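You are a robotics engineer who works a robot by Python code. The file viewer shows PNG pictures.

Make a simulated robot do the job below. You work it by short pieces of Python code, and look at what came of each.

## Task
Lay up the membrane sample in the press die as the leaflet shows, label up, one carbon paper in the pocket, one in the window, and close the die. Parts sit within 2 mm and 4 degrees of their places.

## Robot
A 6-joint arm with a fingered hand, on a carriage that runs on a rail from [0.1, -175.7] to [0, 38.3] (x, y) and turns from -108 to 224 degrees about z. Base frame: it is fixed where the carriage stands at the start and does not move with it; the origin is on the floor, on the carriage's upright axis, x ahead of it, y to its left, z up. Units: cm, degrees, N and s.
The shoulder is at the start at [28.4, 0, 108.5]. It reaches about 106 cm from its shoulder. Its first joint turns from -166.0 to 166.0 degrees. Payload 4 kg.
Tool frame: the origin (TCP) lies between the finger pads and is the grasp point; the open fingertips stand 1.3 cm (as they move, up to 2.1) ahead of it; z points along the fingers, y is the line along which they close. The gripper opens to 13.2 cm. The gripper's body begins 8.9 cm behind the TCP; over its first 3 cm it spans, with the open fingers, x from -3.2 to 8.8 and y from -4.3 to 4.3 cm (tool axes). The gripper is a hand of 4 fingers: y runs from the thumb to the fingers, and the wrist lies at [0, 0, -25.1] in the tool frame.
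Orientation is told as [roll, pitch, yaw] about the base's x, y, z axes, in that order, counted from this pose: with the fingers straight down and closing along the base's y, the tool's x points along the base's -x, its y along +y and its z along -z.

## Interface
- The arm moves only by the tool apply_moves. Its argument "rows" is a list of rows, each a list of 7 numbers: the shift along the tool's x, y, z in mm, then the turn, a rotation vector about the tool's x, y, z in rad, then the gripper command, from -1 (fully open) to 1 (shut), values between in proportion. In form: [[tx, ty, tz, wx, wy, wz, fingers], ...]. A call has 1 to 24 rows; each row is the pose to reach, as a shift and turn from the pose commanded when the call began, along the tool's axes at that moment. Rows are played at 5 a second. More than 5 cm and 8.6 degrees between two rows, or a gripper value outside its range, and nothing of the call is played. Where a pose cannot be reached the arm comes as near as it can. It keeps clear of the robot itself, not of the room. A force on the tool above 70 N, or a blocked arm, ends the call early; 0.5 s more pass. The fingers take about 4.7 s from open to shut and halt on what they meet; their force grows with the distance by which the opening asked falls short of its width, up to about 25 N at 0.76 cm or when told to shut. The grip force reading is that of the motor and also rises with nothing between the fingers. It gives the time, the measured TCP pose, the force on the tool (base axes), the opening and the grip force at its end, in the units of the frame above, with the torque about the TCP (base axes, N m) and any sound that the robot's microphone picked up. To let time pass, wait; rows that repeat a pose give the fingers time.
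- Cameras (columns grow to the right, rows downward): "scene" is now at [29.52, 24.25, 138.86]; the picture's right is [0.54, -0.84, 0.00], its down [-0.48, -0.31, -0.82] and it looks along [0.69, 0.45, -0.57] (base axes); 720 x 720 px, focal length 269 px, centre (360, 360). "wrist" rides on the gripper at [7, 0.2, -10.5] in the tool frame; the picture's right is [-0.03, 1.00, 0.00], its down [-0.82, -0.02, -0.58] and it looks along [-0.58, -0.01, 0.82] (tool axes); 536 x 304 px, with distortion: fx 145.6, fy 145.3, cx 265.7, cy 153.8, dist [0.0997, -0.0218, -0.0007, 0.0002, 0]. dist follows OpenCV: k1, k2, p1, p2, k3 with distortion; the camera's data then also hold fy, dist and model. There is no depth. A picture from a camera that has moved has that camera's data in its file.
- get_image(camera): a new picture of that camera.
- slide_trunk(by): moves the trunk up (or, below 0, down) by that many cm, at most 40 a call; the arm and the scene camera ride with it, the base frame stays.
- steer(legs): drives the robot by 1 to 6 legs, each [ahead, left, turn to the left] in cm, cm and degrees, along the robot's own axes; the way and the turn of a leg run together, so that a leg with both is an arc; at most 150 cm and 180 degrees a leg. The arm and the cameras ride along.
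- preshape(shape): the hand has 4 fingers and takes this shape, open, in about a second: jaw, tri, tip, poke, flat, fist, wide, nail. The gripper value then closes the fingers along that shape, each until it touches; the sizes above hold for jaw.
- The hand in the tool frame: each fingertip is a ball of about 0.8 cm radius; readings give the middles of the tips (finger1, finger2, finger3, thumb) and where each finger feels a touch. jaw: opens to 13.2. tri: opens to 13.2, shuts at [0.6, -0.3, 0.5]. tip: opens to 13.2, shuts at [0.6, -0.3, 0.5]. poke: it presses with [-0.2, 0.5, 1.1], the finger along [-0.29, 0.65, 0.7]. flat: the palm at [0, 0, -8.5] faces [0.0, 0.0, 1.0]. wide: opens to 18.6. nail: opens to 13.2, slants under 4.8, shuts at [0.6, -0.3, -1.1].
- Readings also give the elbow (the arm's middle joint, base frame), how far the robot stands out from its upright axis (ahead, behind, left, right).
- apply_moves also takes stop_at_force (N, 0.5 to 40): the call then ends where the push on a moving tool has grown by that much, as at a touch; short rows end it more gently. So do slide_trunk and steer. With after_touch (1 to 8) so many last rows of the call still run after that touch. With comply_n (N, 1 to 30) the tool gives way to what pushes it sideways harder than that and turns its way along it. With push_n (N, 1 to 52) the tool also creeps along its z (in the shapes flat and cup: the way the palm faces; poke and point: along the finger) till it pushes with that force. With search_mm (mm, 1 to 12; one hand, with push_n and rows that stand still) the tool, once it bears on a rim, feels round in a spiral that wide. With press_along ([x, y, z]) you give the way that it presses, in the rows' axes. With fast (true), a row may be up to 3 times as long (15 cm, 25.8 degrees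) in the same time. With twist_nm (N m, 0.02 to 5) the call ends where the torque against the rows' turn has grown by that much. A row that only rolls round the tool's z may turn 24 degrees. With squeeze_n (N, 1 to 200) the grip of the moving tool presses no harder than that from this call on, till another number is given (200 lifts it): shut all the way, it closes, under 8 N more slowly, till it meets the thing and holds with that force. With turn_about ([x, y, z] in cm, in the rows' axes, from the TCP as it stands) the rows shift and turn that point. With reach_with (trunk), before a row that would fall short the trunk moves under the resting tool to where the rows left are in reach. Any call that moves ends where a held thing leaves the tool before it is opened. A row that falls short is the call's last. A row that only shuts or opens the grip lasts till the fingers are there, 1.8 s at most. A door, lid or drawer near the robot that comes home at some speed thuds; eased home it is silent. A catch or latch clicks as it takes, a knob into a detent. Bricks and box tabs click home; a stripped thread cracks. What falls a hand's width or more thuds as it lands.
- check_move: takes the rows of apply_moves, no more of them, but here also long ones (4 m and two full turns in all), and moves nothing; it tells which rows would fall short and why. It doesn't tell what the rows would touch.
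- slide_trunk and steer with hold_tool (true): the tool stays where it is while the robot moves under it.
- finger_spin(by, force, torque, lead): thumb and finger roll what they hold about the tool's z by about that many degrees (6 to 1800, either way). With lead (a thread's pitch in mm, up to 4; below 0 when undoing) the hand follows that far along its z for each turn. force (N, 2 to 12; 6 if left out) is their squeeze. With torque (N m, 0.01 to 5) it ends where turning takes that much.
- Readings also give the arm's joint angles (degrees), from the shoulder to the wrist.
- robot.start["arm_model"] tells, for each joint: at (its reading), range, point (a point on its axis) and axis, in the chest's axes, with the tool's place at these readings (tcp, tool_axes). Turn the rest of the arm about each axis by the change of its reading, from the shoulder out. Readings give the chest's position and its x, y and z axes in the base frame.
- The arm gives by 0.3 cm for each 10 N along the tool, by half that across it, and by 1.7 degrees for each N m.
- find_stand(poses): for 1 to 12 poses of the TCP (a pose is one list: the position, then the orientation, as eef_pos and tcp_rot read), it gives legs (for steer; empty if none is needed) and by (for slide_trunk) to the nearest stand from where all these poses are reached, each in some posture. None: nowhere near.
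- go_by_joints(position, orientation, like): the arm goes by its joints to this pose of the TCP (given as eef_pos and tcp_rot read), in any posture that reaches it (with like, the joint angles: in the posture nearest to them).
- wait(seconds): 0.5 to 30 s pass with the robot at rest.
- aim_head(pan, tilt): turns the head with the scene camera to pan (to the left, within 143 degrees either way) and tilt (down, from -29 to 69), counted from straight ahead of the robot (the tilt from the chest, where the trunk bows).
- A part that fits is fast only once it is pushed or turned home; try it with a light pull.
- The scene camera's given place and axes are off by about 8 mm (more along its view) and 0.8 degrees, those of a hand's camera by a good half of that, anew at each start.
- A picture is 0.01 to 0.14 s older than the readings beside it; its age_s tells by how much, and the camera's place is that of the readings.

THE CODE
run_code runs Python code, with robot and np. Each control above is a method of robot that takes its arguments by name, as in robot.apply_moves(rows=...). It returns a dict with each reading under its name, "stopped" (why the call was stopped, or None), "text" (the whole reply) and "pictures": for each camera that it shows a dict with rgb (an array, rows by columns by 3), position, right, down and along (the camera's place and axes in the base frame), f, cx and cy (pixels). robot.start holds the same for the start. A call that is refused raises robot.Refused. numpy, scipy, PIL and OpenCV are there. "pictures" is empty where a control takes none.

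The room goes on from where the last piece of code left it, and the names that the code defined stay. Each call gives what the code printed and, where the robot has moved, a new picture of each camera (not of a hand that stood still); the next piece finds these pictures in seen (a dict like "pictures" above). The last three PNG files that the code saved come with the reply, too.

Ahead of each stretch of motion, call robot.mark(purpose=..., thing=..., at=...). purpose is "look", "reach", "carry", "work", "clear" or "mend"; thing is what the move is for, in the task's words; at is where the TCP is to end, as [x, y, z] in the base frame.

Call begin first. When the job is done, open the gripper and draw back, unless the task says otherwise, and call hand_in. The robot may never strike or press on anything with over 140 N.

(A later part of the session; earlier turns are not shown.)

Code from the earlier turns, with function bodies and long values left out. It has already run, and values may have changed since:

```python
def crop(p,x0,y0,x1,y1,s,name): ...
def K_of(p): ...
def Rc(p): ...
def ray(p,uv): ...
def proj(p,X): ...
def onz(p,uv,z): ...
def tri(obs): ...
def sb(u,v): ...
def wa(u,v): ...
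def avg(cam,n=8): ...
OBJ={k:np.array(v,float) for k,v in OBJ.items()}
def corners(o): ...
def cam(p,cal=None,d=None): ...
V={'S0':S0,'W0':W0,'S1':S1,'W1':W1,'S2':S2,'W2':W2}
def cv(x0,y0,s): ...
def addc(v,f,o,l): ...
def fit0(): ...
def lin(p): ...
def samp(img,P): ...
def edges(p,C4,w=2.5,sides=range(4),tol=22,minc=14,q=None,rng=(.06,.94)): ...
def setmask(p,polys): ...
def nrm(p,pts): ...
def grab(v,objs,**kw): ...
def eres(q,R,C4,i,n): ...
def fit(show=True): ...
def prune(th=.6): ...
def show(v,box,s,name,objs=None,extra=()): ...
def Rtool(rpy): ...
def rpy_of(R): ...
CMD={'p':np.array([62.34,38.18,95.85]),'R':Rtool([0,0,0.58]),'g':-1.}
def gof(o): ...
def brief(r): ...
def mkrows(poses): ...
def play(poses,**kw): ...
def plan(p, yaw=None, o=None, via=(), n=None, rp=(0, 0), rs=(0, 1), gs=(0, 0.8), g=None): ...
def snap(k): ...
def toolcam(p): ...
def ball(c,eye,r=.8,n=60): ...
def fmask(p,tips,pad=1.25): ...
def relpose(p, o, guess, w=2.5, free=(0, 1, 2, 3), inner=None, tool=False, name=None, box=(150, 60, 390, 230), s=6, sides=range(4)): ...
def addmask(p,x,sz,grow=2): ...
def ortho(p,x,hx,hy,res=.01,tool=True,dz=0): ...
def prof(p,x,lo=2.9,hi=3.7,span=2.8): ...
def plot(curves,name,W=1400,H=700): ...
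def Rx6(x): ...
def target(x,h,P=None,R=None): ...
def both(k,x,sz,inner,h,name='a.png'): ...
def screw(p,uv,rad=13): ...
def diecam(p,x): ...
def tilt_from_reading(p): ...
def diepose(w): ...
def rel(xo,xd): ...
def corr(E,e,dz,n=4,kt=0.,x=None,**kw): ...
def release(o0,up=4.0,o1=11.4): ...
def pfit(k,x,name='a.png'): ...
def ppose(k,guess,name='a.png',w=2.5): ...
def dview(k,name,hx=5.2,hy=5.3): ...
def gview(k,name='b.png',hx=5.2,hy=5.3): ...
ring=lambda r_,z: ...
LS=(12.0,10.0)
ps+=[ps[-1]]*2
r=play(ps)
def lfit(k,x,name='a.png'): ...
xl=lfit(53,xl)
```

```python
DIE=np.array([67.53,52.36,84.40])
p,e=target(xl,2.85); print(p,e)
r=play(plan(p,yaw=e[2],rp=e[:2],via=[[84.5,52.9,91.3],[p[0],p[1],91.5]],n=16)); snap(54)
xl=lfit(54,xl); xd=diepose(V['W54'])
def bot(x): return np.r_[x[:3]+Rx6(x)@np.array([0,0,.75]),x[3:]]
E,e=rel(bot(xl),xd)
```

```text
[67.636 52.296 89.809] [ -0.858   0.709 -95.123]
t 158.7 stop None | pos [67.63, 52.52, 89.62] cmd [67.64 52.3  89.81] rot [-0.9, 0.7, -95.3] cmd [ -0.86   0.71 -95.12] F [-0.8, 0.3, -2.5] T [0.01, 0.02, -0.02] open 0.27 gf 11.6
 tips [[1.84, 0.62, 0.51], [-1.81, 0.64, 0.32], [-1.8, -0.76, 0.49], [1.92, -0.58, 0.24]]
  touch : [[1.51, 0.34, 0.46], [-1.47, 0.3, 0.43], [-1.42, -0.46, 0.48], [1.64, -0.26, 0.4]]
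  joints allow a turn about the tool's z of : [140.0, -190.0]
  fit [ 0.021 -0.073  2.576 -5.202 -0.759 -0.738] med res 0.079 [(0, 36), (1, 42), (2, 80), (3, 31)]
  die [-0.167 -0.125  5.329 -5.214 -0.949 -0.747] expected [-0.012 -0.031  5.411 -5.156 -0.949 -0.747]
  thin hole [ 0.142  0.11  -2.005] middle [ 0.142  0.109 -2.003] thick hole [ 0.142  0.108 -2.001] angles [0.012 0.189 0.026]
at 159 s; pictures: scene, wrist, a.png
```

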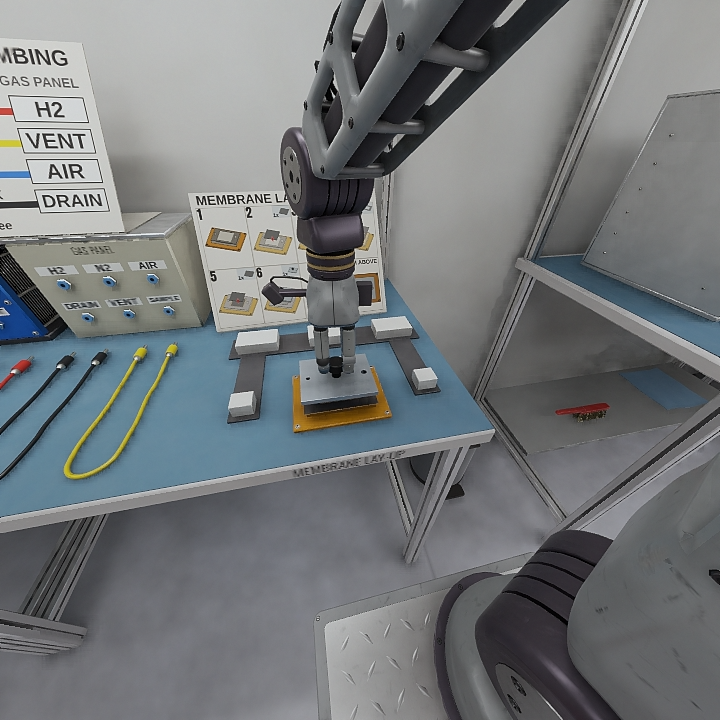

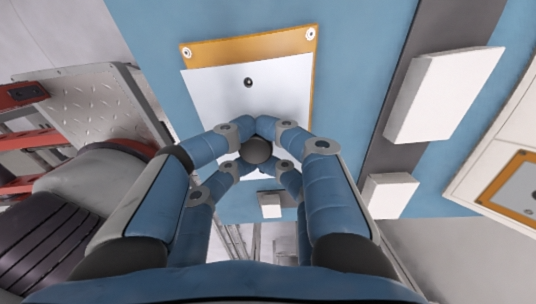

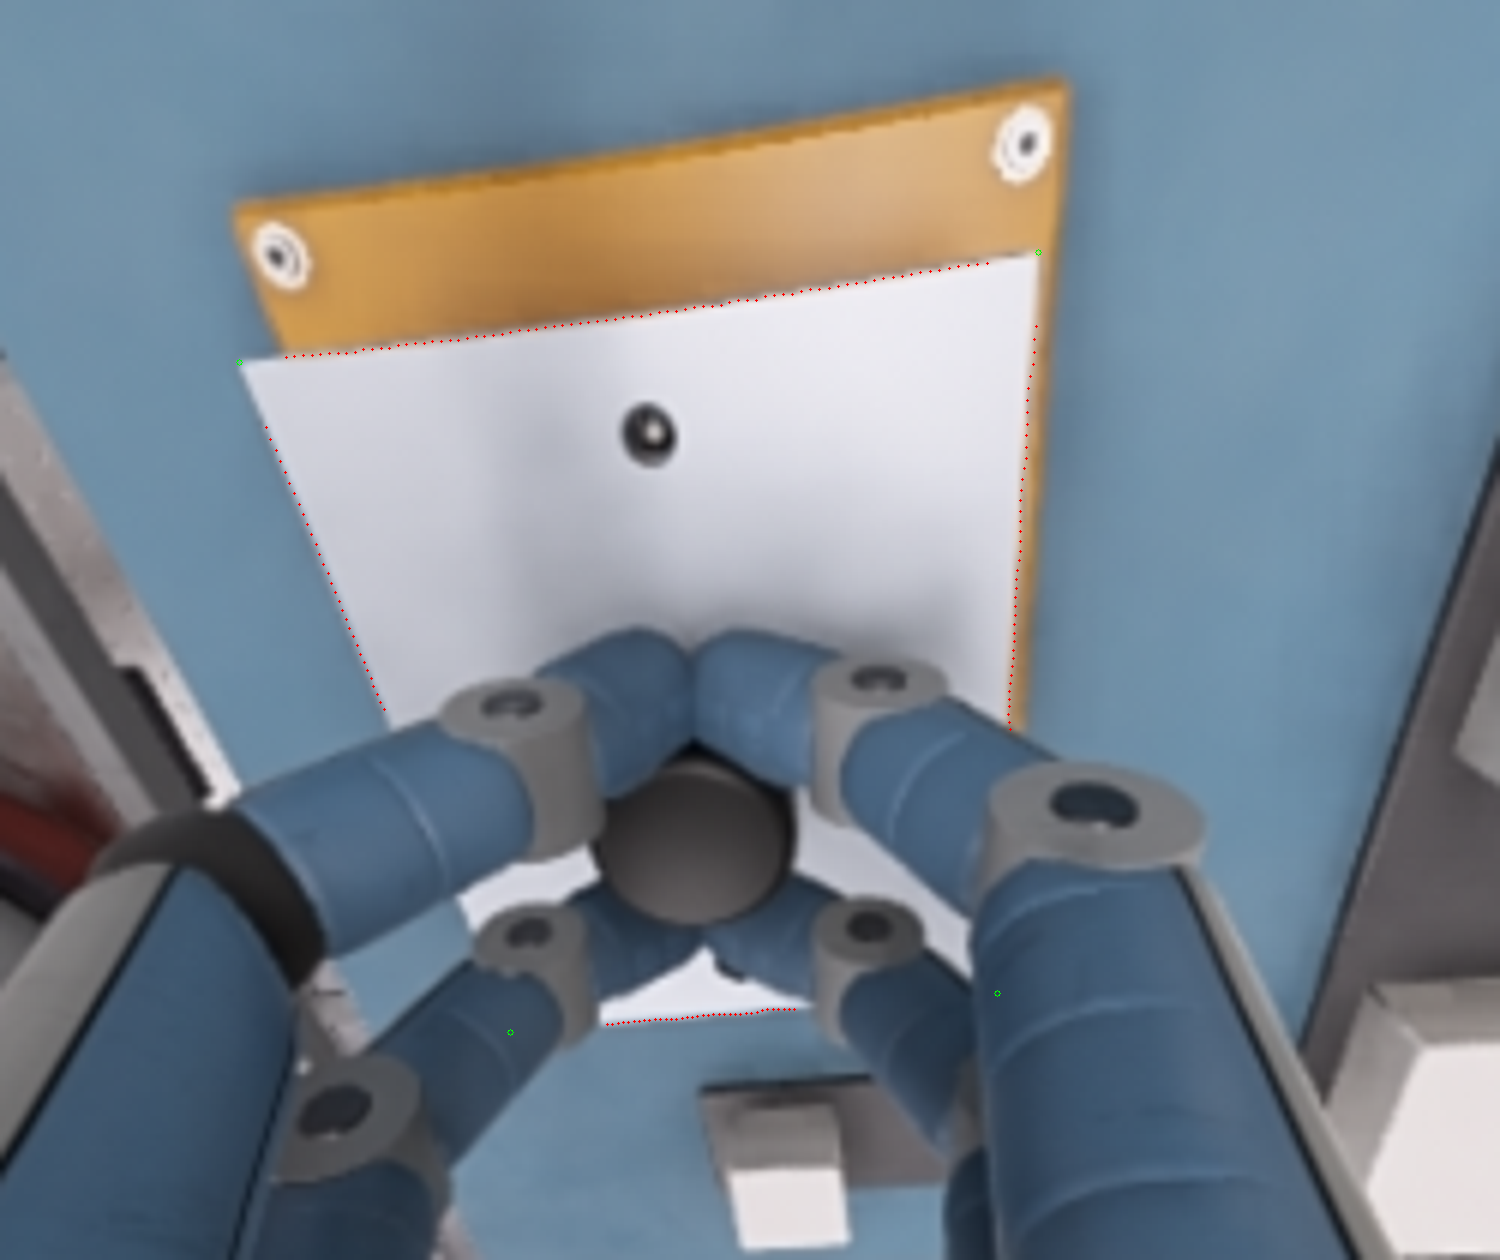

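```python
r=play(corr(E,e,.62),stop_at_force=3); snap(55)
xl=lfit(55,xl); xd=diepose(V['W55']); E,e=rel(bot(xl),xd)
```

```text
t 159.7 stop None | pos [67.61, 52.09, 89.16] cmd [67.53 52.15 89.19] rot [-1.0, 0.7, -95.3] cmd [ -0.86   0.71 -95.11] F [0.5, 0.2, -2.3] T [0.0, -0.01, 0.04] open 0.27 gf 11.8
 tips [[1.84, 0.62, 0.51], [-1.81, 0.64, 0.32], [-1.8, -0.76, 0.49], [1.92, -0.58, 0.24]]
  touch : [[1.48, 0.36, 0.54], [-1.41, 0.3, 0.37], [-1.46, -0.46, 0.48], [1.59, -0.31, 0.45]]
  joints allow a turn about the tool's z of : [140.0, -190.0]
  fit [-0.005 -0.072  2.589 -5.161 -0.636 -0.592] med res 0.087 [(0, 36), (1, 42), (2, 80), (3, 31)]
  die [ 0.101  0.022  4.807 -5.145 -1.035 -0.71 ] expected [ 0.147  0.056  4.791 -5.091 -1.035 -0.71 ]
  thin hole [-0.126 -0.072 -1.48 ] middle [-0.126 -0.071 -1.467] thick hole [-0.126 -0.07  -1.455] angles [-0.013  0.387  0.153]
at 160 s; pictures: scene, wrist, a.png
```

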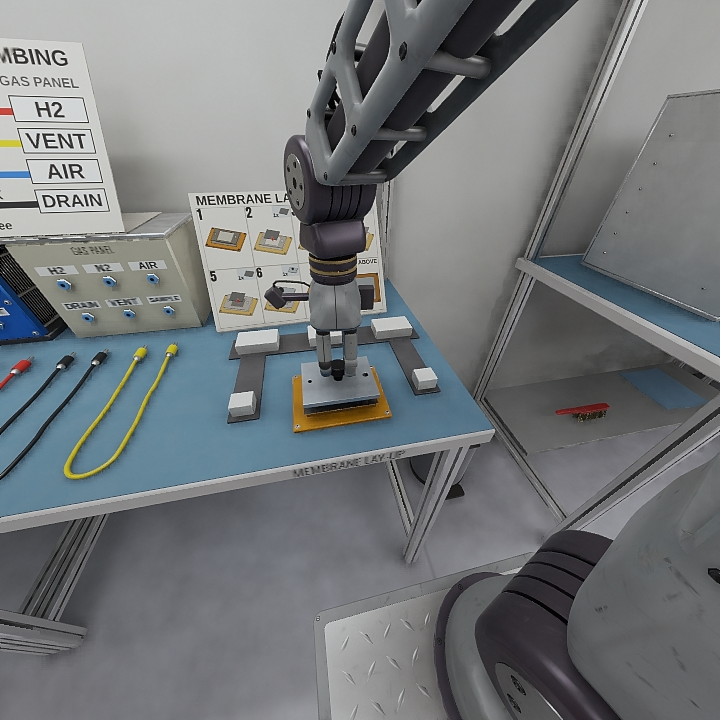

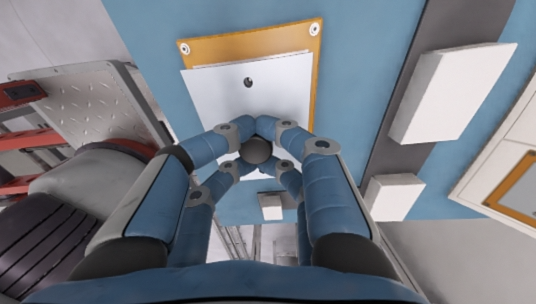

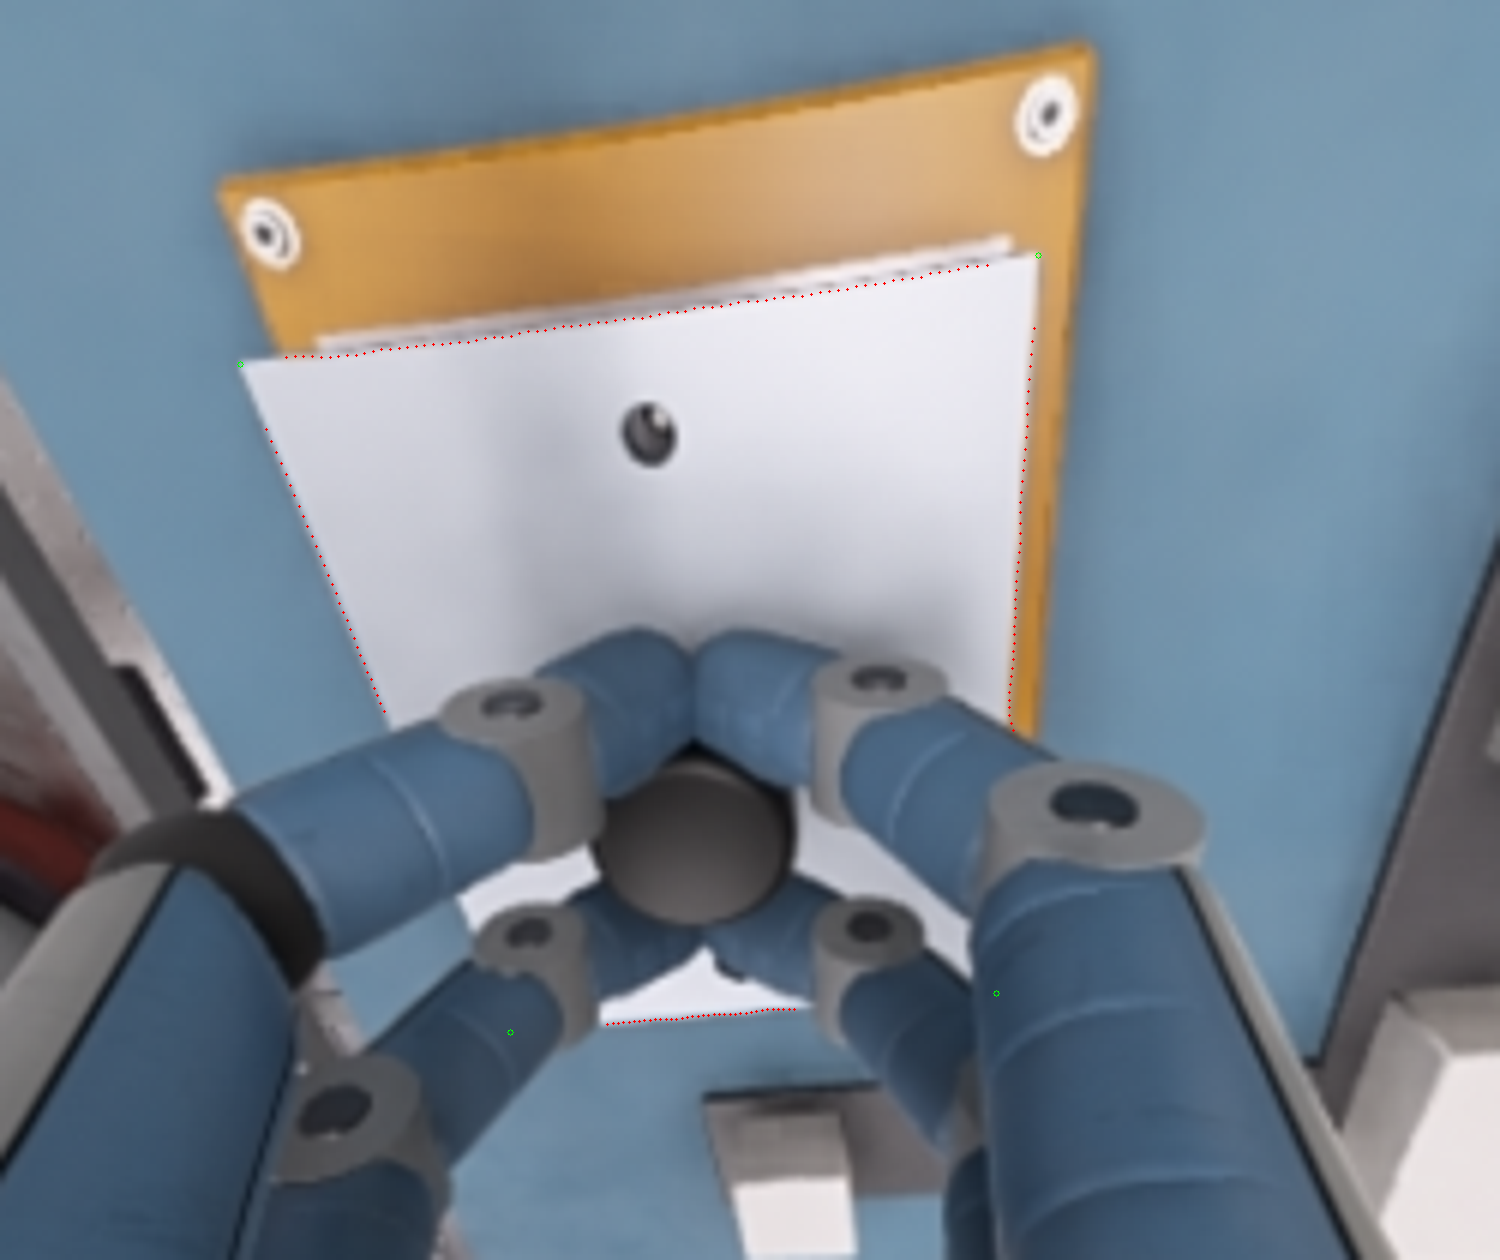

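```python
p0=CMD['p']+[.055,.1,0]
r=play([(p0+[0,0,-dz],CMD['R'],CMD['g']) for dz in (.02,.1,.25,.42,.6,.8,1.0,1.15,1.28,1.38,1.46,1.5,1.5)],stop_at_force=8); snap(56)
xl=lfit(56,xl); xd=diepose(V['W56']); E,e=rel(bot(xl),xd); crop(V['S56'],280,345,410,440,10,'b.png')
```

```text
t 162.5 stop None | pos [67.67, 52.29, 87.69] cmd [67.58 52.25 87.69] rot [-0.9, 0.7, -95.3] cmd [ -0.86   0.71 -95.11] F [0.1, 0.2, 2.0] T [-0.04, 0.01, -0.02] open 0.3 gf 12.1
 tips [[1.84, 0.62, 0.51], [-1.81, 0.42, 0.29], [-1.81, -0.69, 0.42], [1.92, -0.58, 0.24]]
  touch : [[1.56, 0.32, 0.5], [-1.41, 0.33, 0.35], [-1.4, -0.41, 0.48], [1.57, -0.29, 0.35]]
  joints allow a turn about the tool's z of : [140.0, -190.0]
  fit [ 0.14  -0.088  2.481 -5.294 -1.558 -2.104] med res 0.092 [(0, 35), (1, 42), (2, 80), (3, 31)]
  die [ 0.054 -0.061  3.341 -5.273 -0.915 -0.709] expected [ 0.061 -0.012  3.291 -5.214 -0.915 -0.709]
  thin hole [ 0.056 -0.003  0.007] middle [ 0.057  0.001 -0.112] thick hole [ 0.059  0.004 -0.231] angles [-0.044 -0.512 -1.448]
at 163 s; pictures: scene, wrist, a.png, b.png
```

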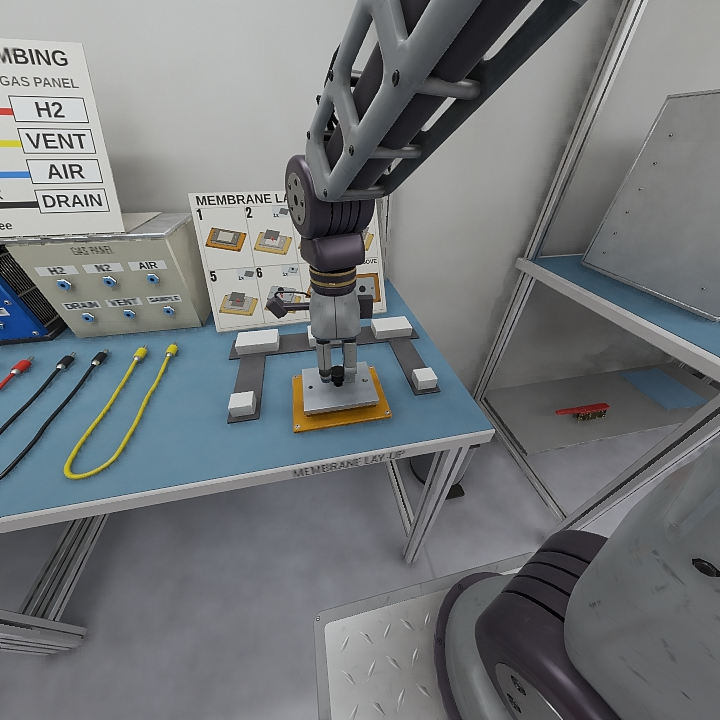

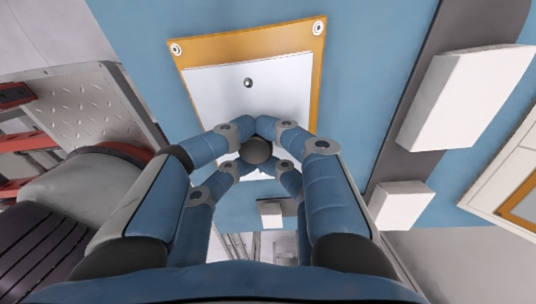

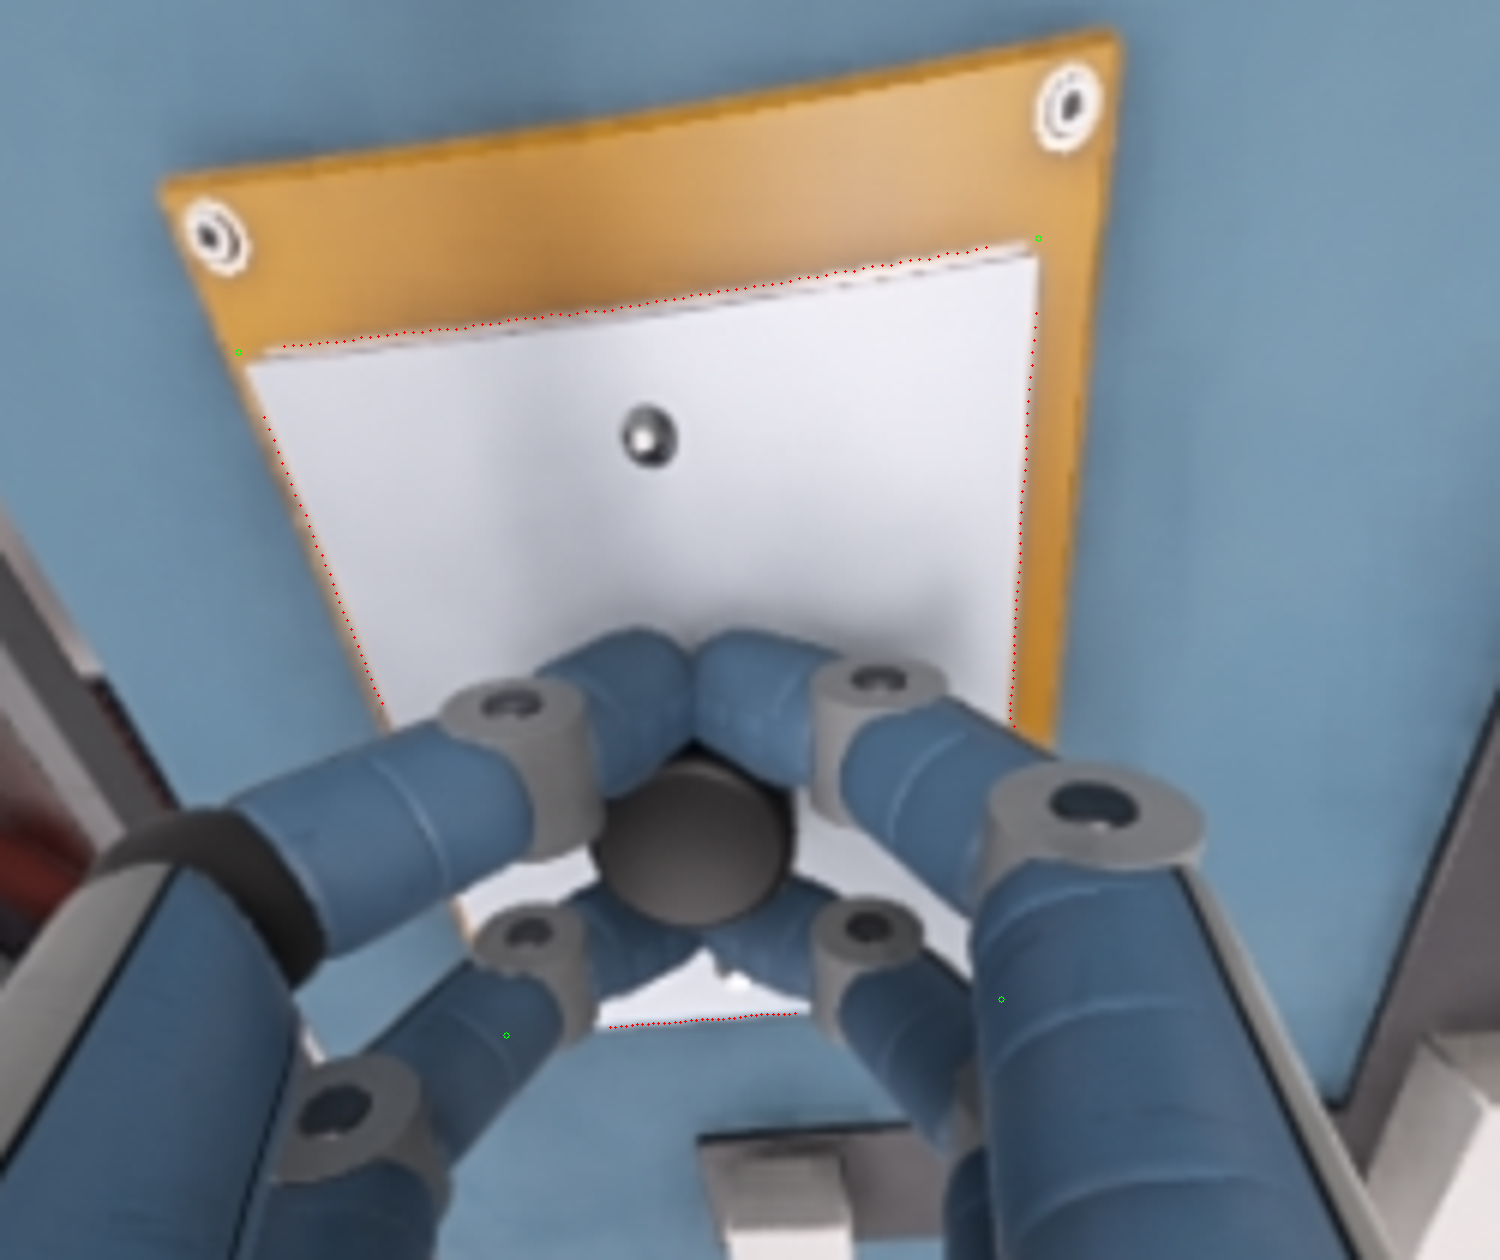

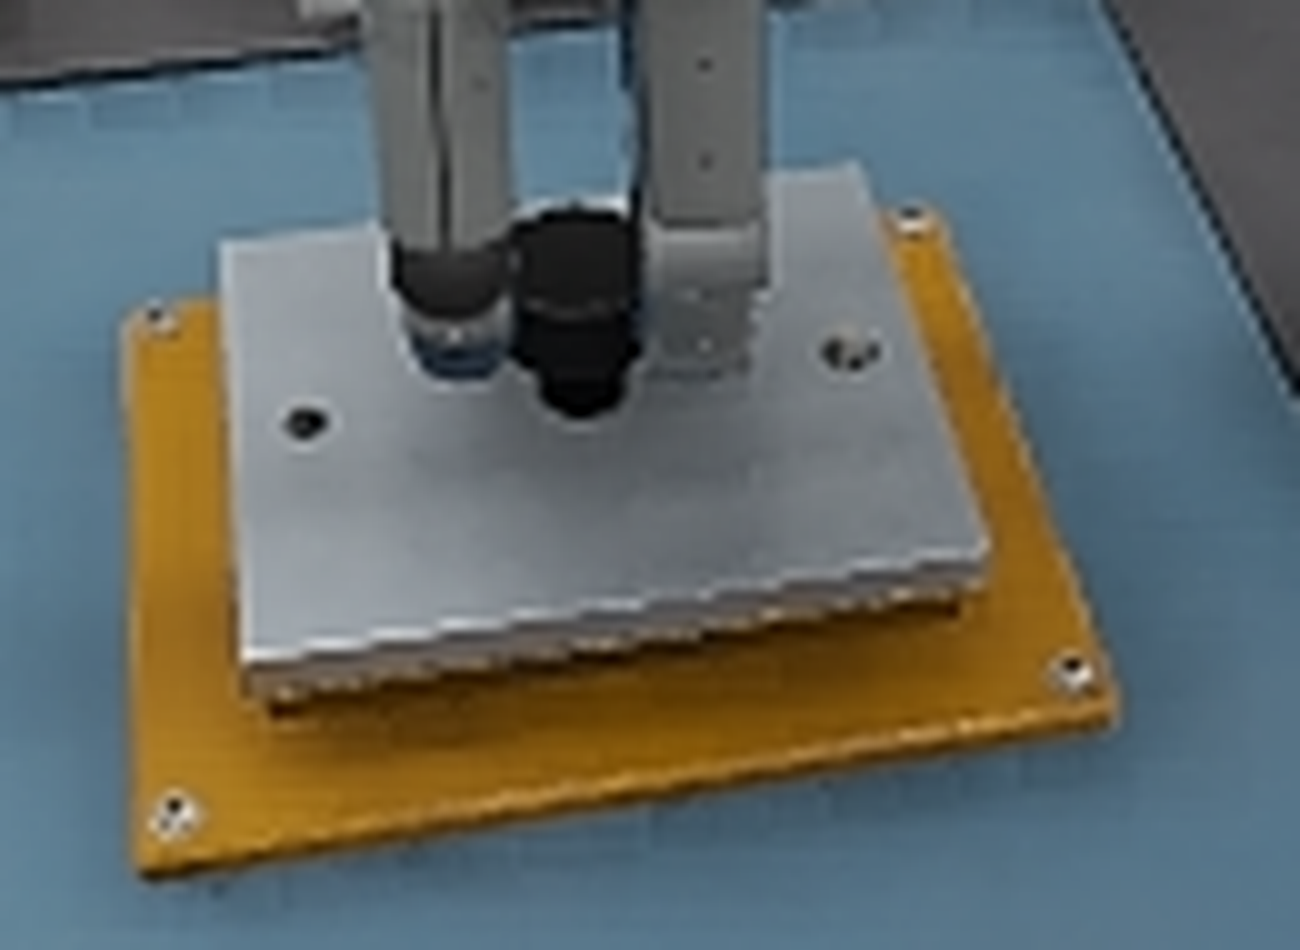

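```python
robot.mark(purpose='clear',thing='die lid',at=[67.58,52.25,91.7])
p0=CMD['p'].copy(); R_=CMD['R']
ps=[(p0+[0,0,dz],R_,gof(o)) for dz,o in ((.02,.4),(.04,.9),(.04,1.4),(.04,1.9),(.04,2.4),(.04,2.9),(.04,3.4),(.2,3.9),(.8,4.4),(1.8,4.9),(2.9,5.4),(3.7,5.9),(4,6.4))]
r=play(ps); snap(57)
xd=diepose(V['W57']); crop(V['W57'],180,30,350,180,8,'a.png')
```

```text
t 167.2 stop None | pos [67.65, 52.34, 91.61] cmd [67.58 52.25 91.69] rot [-0.8, 0.7, -95.0] cmd [ -0.86   0.71 -95.11] F [0.5, 0.7, 0.8] T [-0.04, -0.01, -0.02] open 6.29 gf 0.0
 tips [[1.82, 3.85, 0.47], [-1.86, 3.97, 0.64], [-1.85, -3.96, 0.62], [1.76, -4.06, 0.59]]
  joints allow a turn about the tool's z of : [140.0, -190.0]
  die [-0.122 -0.08   7.175 -4.869 -0.858 -0.784] expected [ 0.011  0.048  7.29  -4.788 -0.858 -0.784]
at 167 s; pictures: scene, wrist, a.png
```

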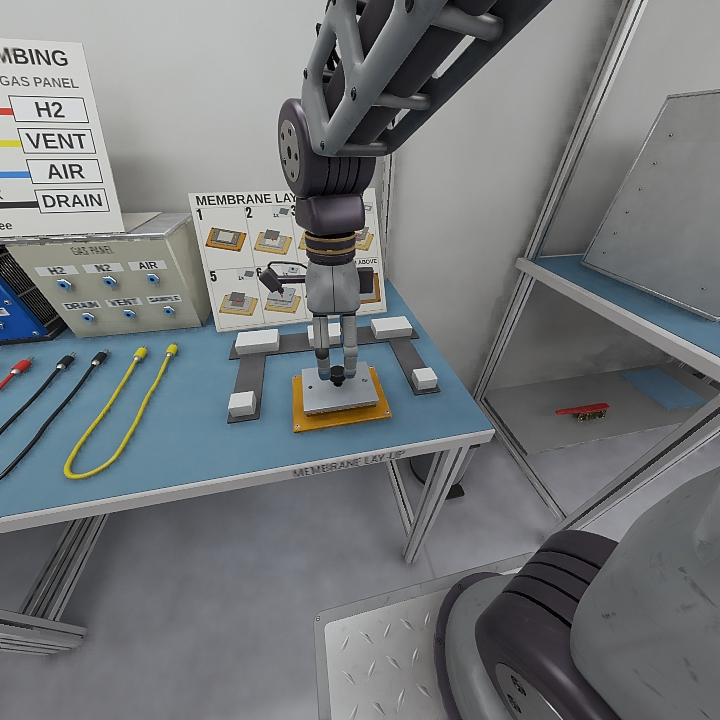

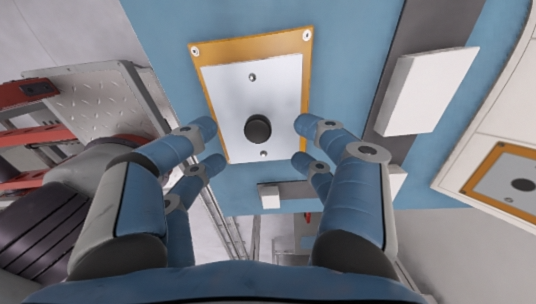

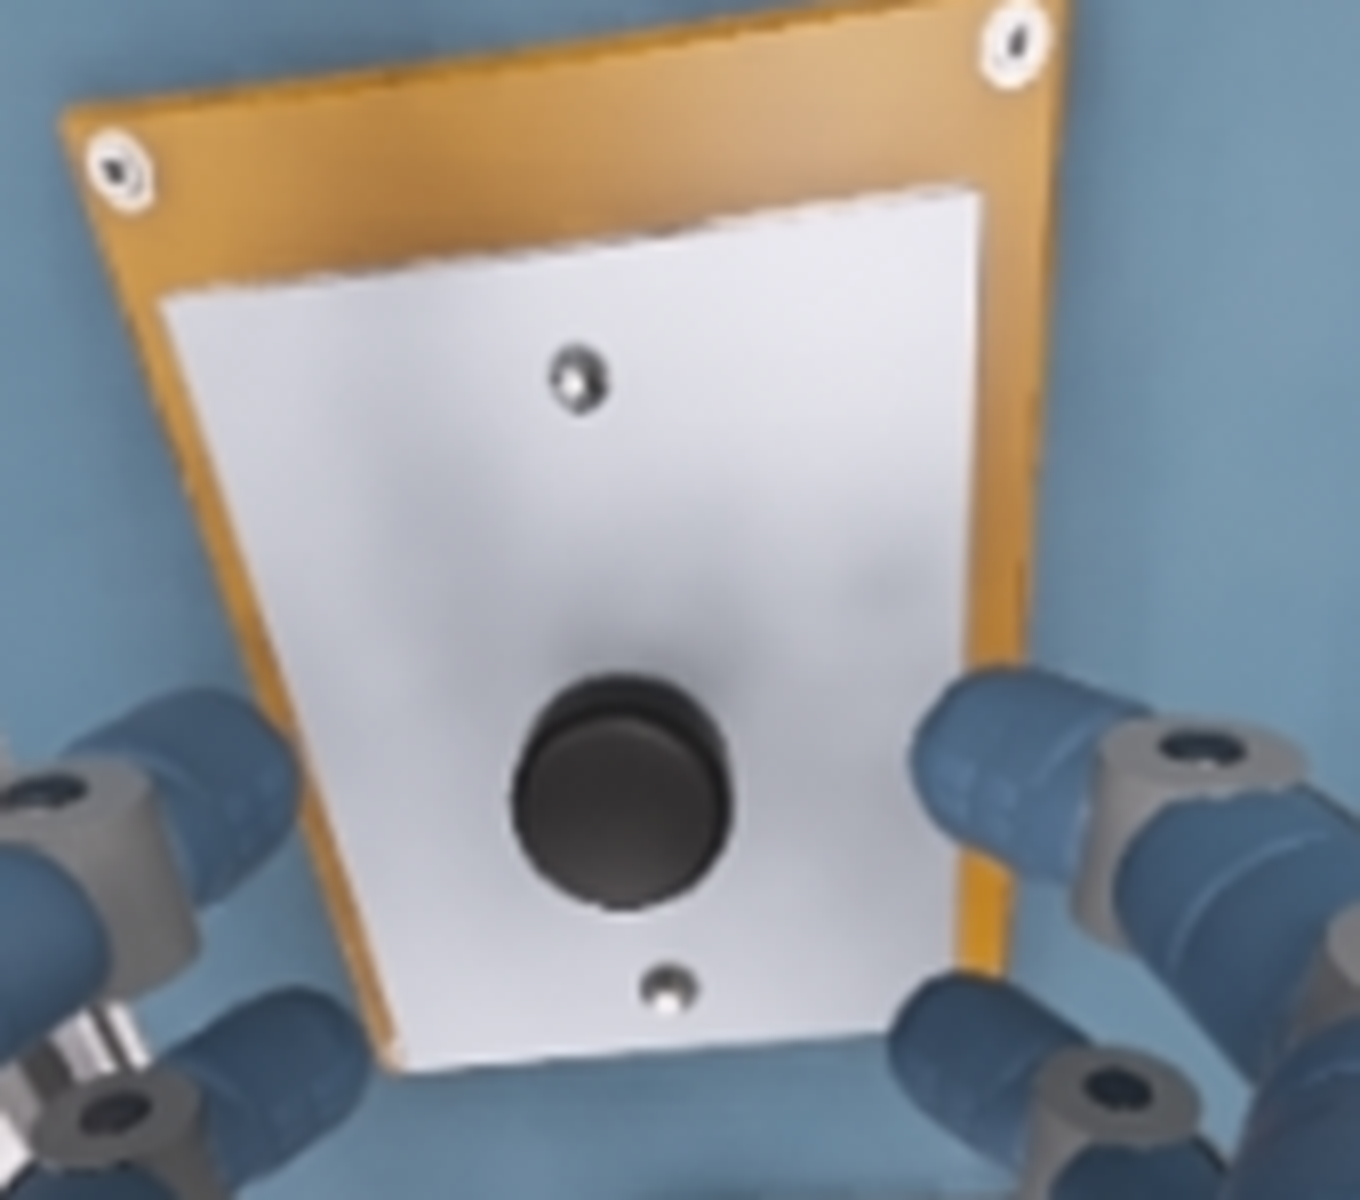

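```python
robot.mark(purpose='clear',thing='press die',at=[63,44,104])
r=play(plan([63,44,104],yaw=-90,g=-1.,via=[[67.58,52.25,98]],n=13,gs=(0,1))); snap(58)
w=V['W57']; fmask(w,w['r']['fingertips'],1.2)
xl=relpose(w,LS,np.r_[xd[:3]-[0,0,.8],xd[3:]],tool=True,w=2,sides=(0,1,3)); rel(xl,xd)
f=cv(180,30,8); q=diecam(w,xd); print('holes',onz(q,[f(578,378),f(668,987)],-.82))
t_=OBJ['top']; OBJ['lidnom']=np.array([t_[0],t_[1],t_[2]+.86,t_[3],10,12]); OBJ['stack']=np.array([t_[0],t_[1],t_[2]+.03,t_[3],10,12])
show(V['S58'],(280,345,410,440),10,'a.png',objs=['lidnom','stack'])
```

```text
t 170.3 stop None | pos [62.98, 43.93, 103.93] cmd [ 63.  44. 104.] rot [0.0, 0.2, -89.7] cmd [  0.   0. -90.] F [-0.3, -0.8, -0.4] T [0.0, -0.01, -0.02] open 11.94 gf 0.0
 tips [[1.76, 7.09, 0.5], [-1.79, 7.15, 0.53], [-1.84, -7.11, 0.5], [1.75, -6.97, 0.47]]
  joints allow a turn about the tool's z of : [160.0, -180.0]
  fit [-0.212 -0.064  6.44  -4.612 -0.858 -0.784] med res 0.049 [(0, 58), (1, 33), (3, 60)]
  thin hole [-0.101  0.04  -0.734] middle [-0.101  0.019 -0.734] thick hole [-0.101 -0.002 -0.734] angles [0.257 0.    0.   ]
holes [[ 4.698  0.037 -0.82 ]
 [-4.675  0.01  -0.82 ]]
at 170 s; pictures: scene, wrist, a.png
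```

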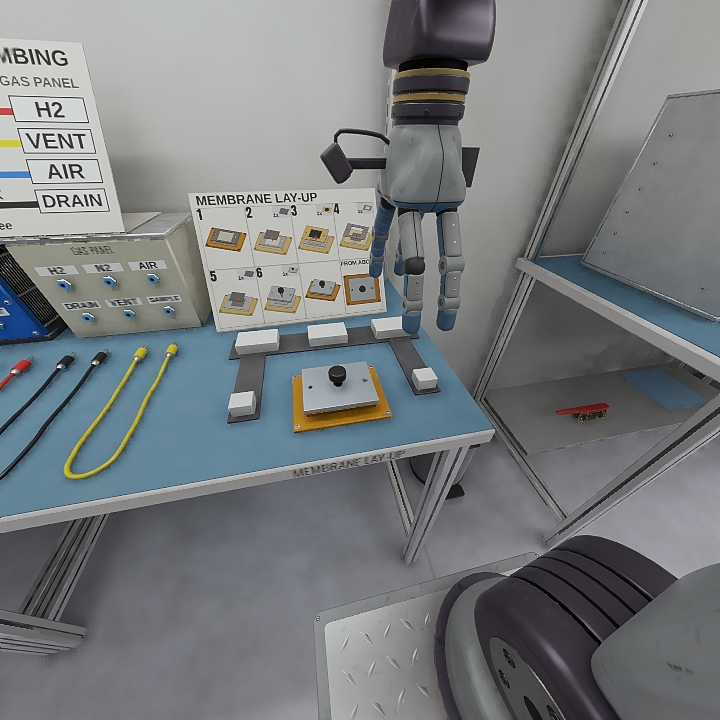

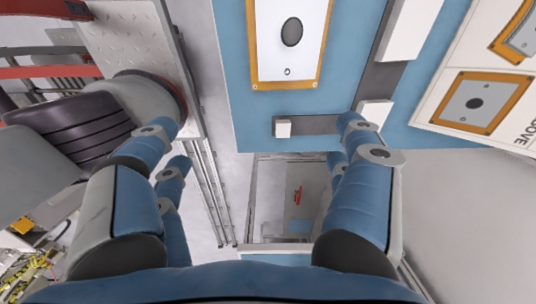

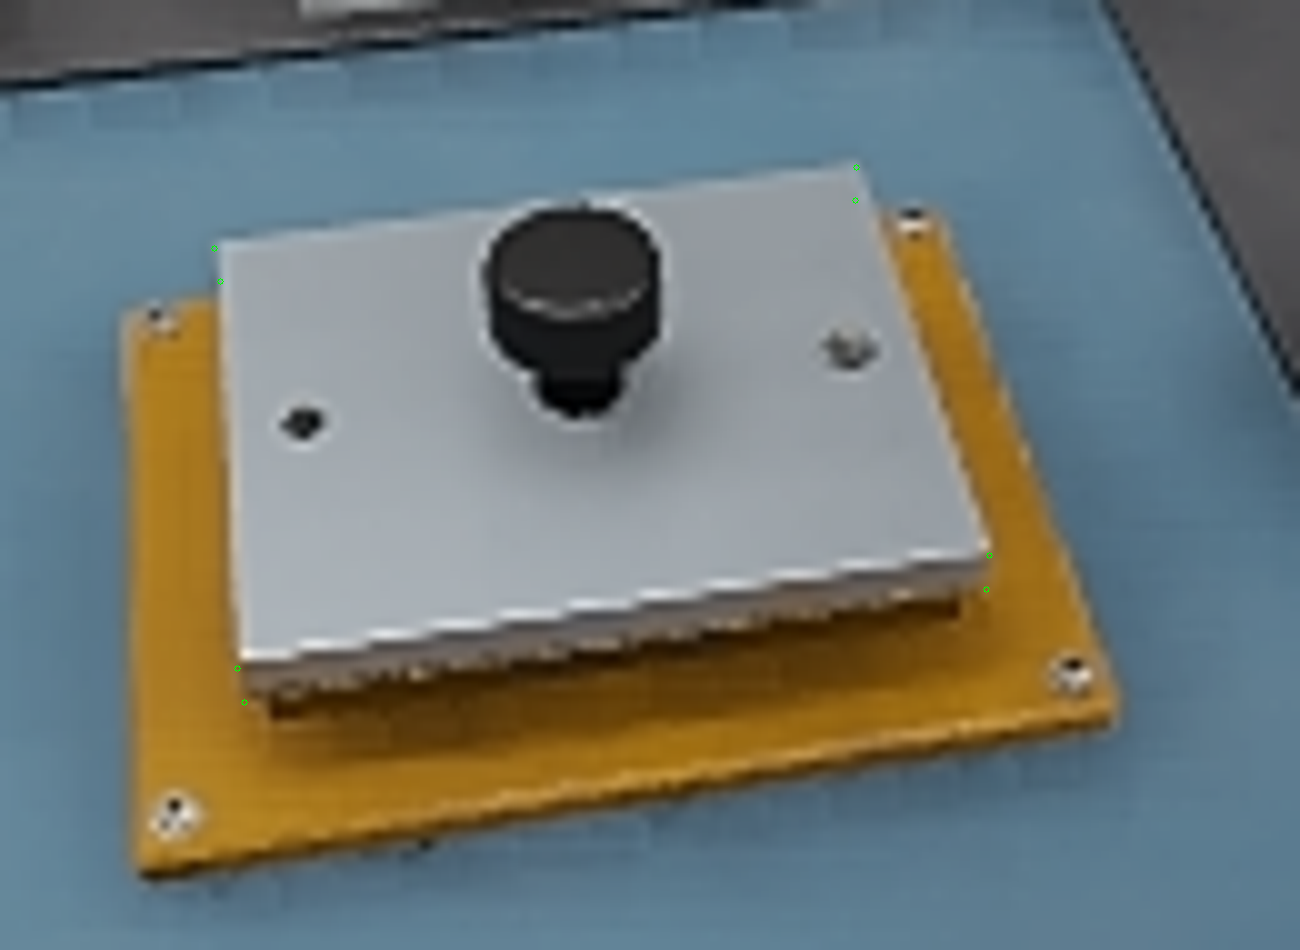

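Request:
hand_in()

```text
Handed in.
```

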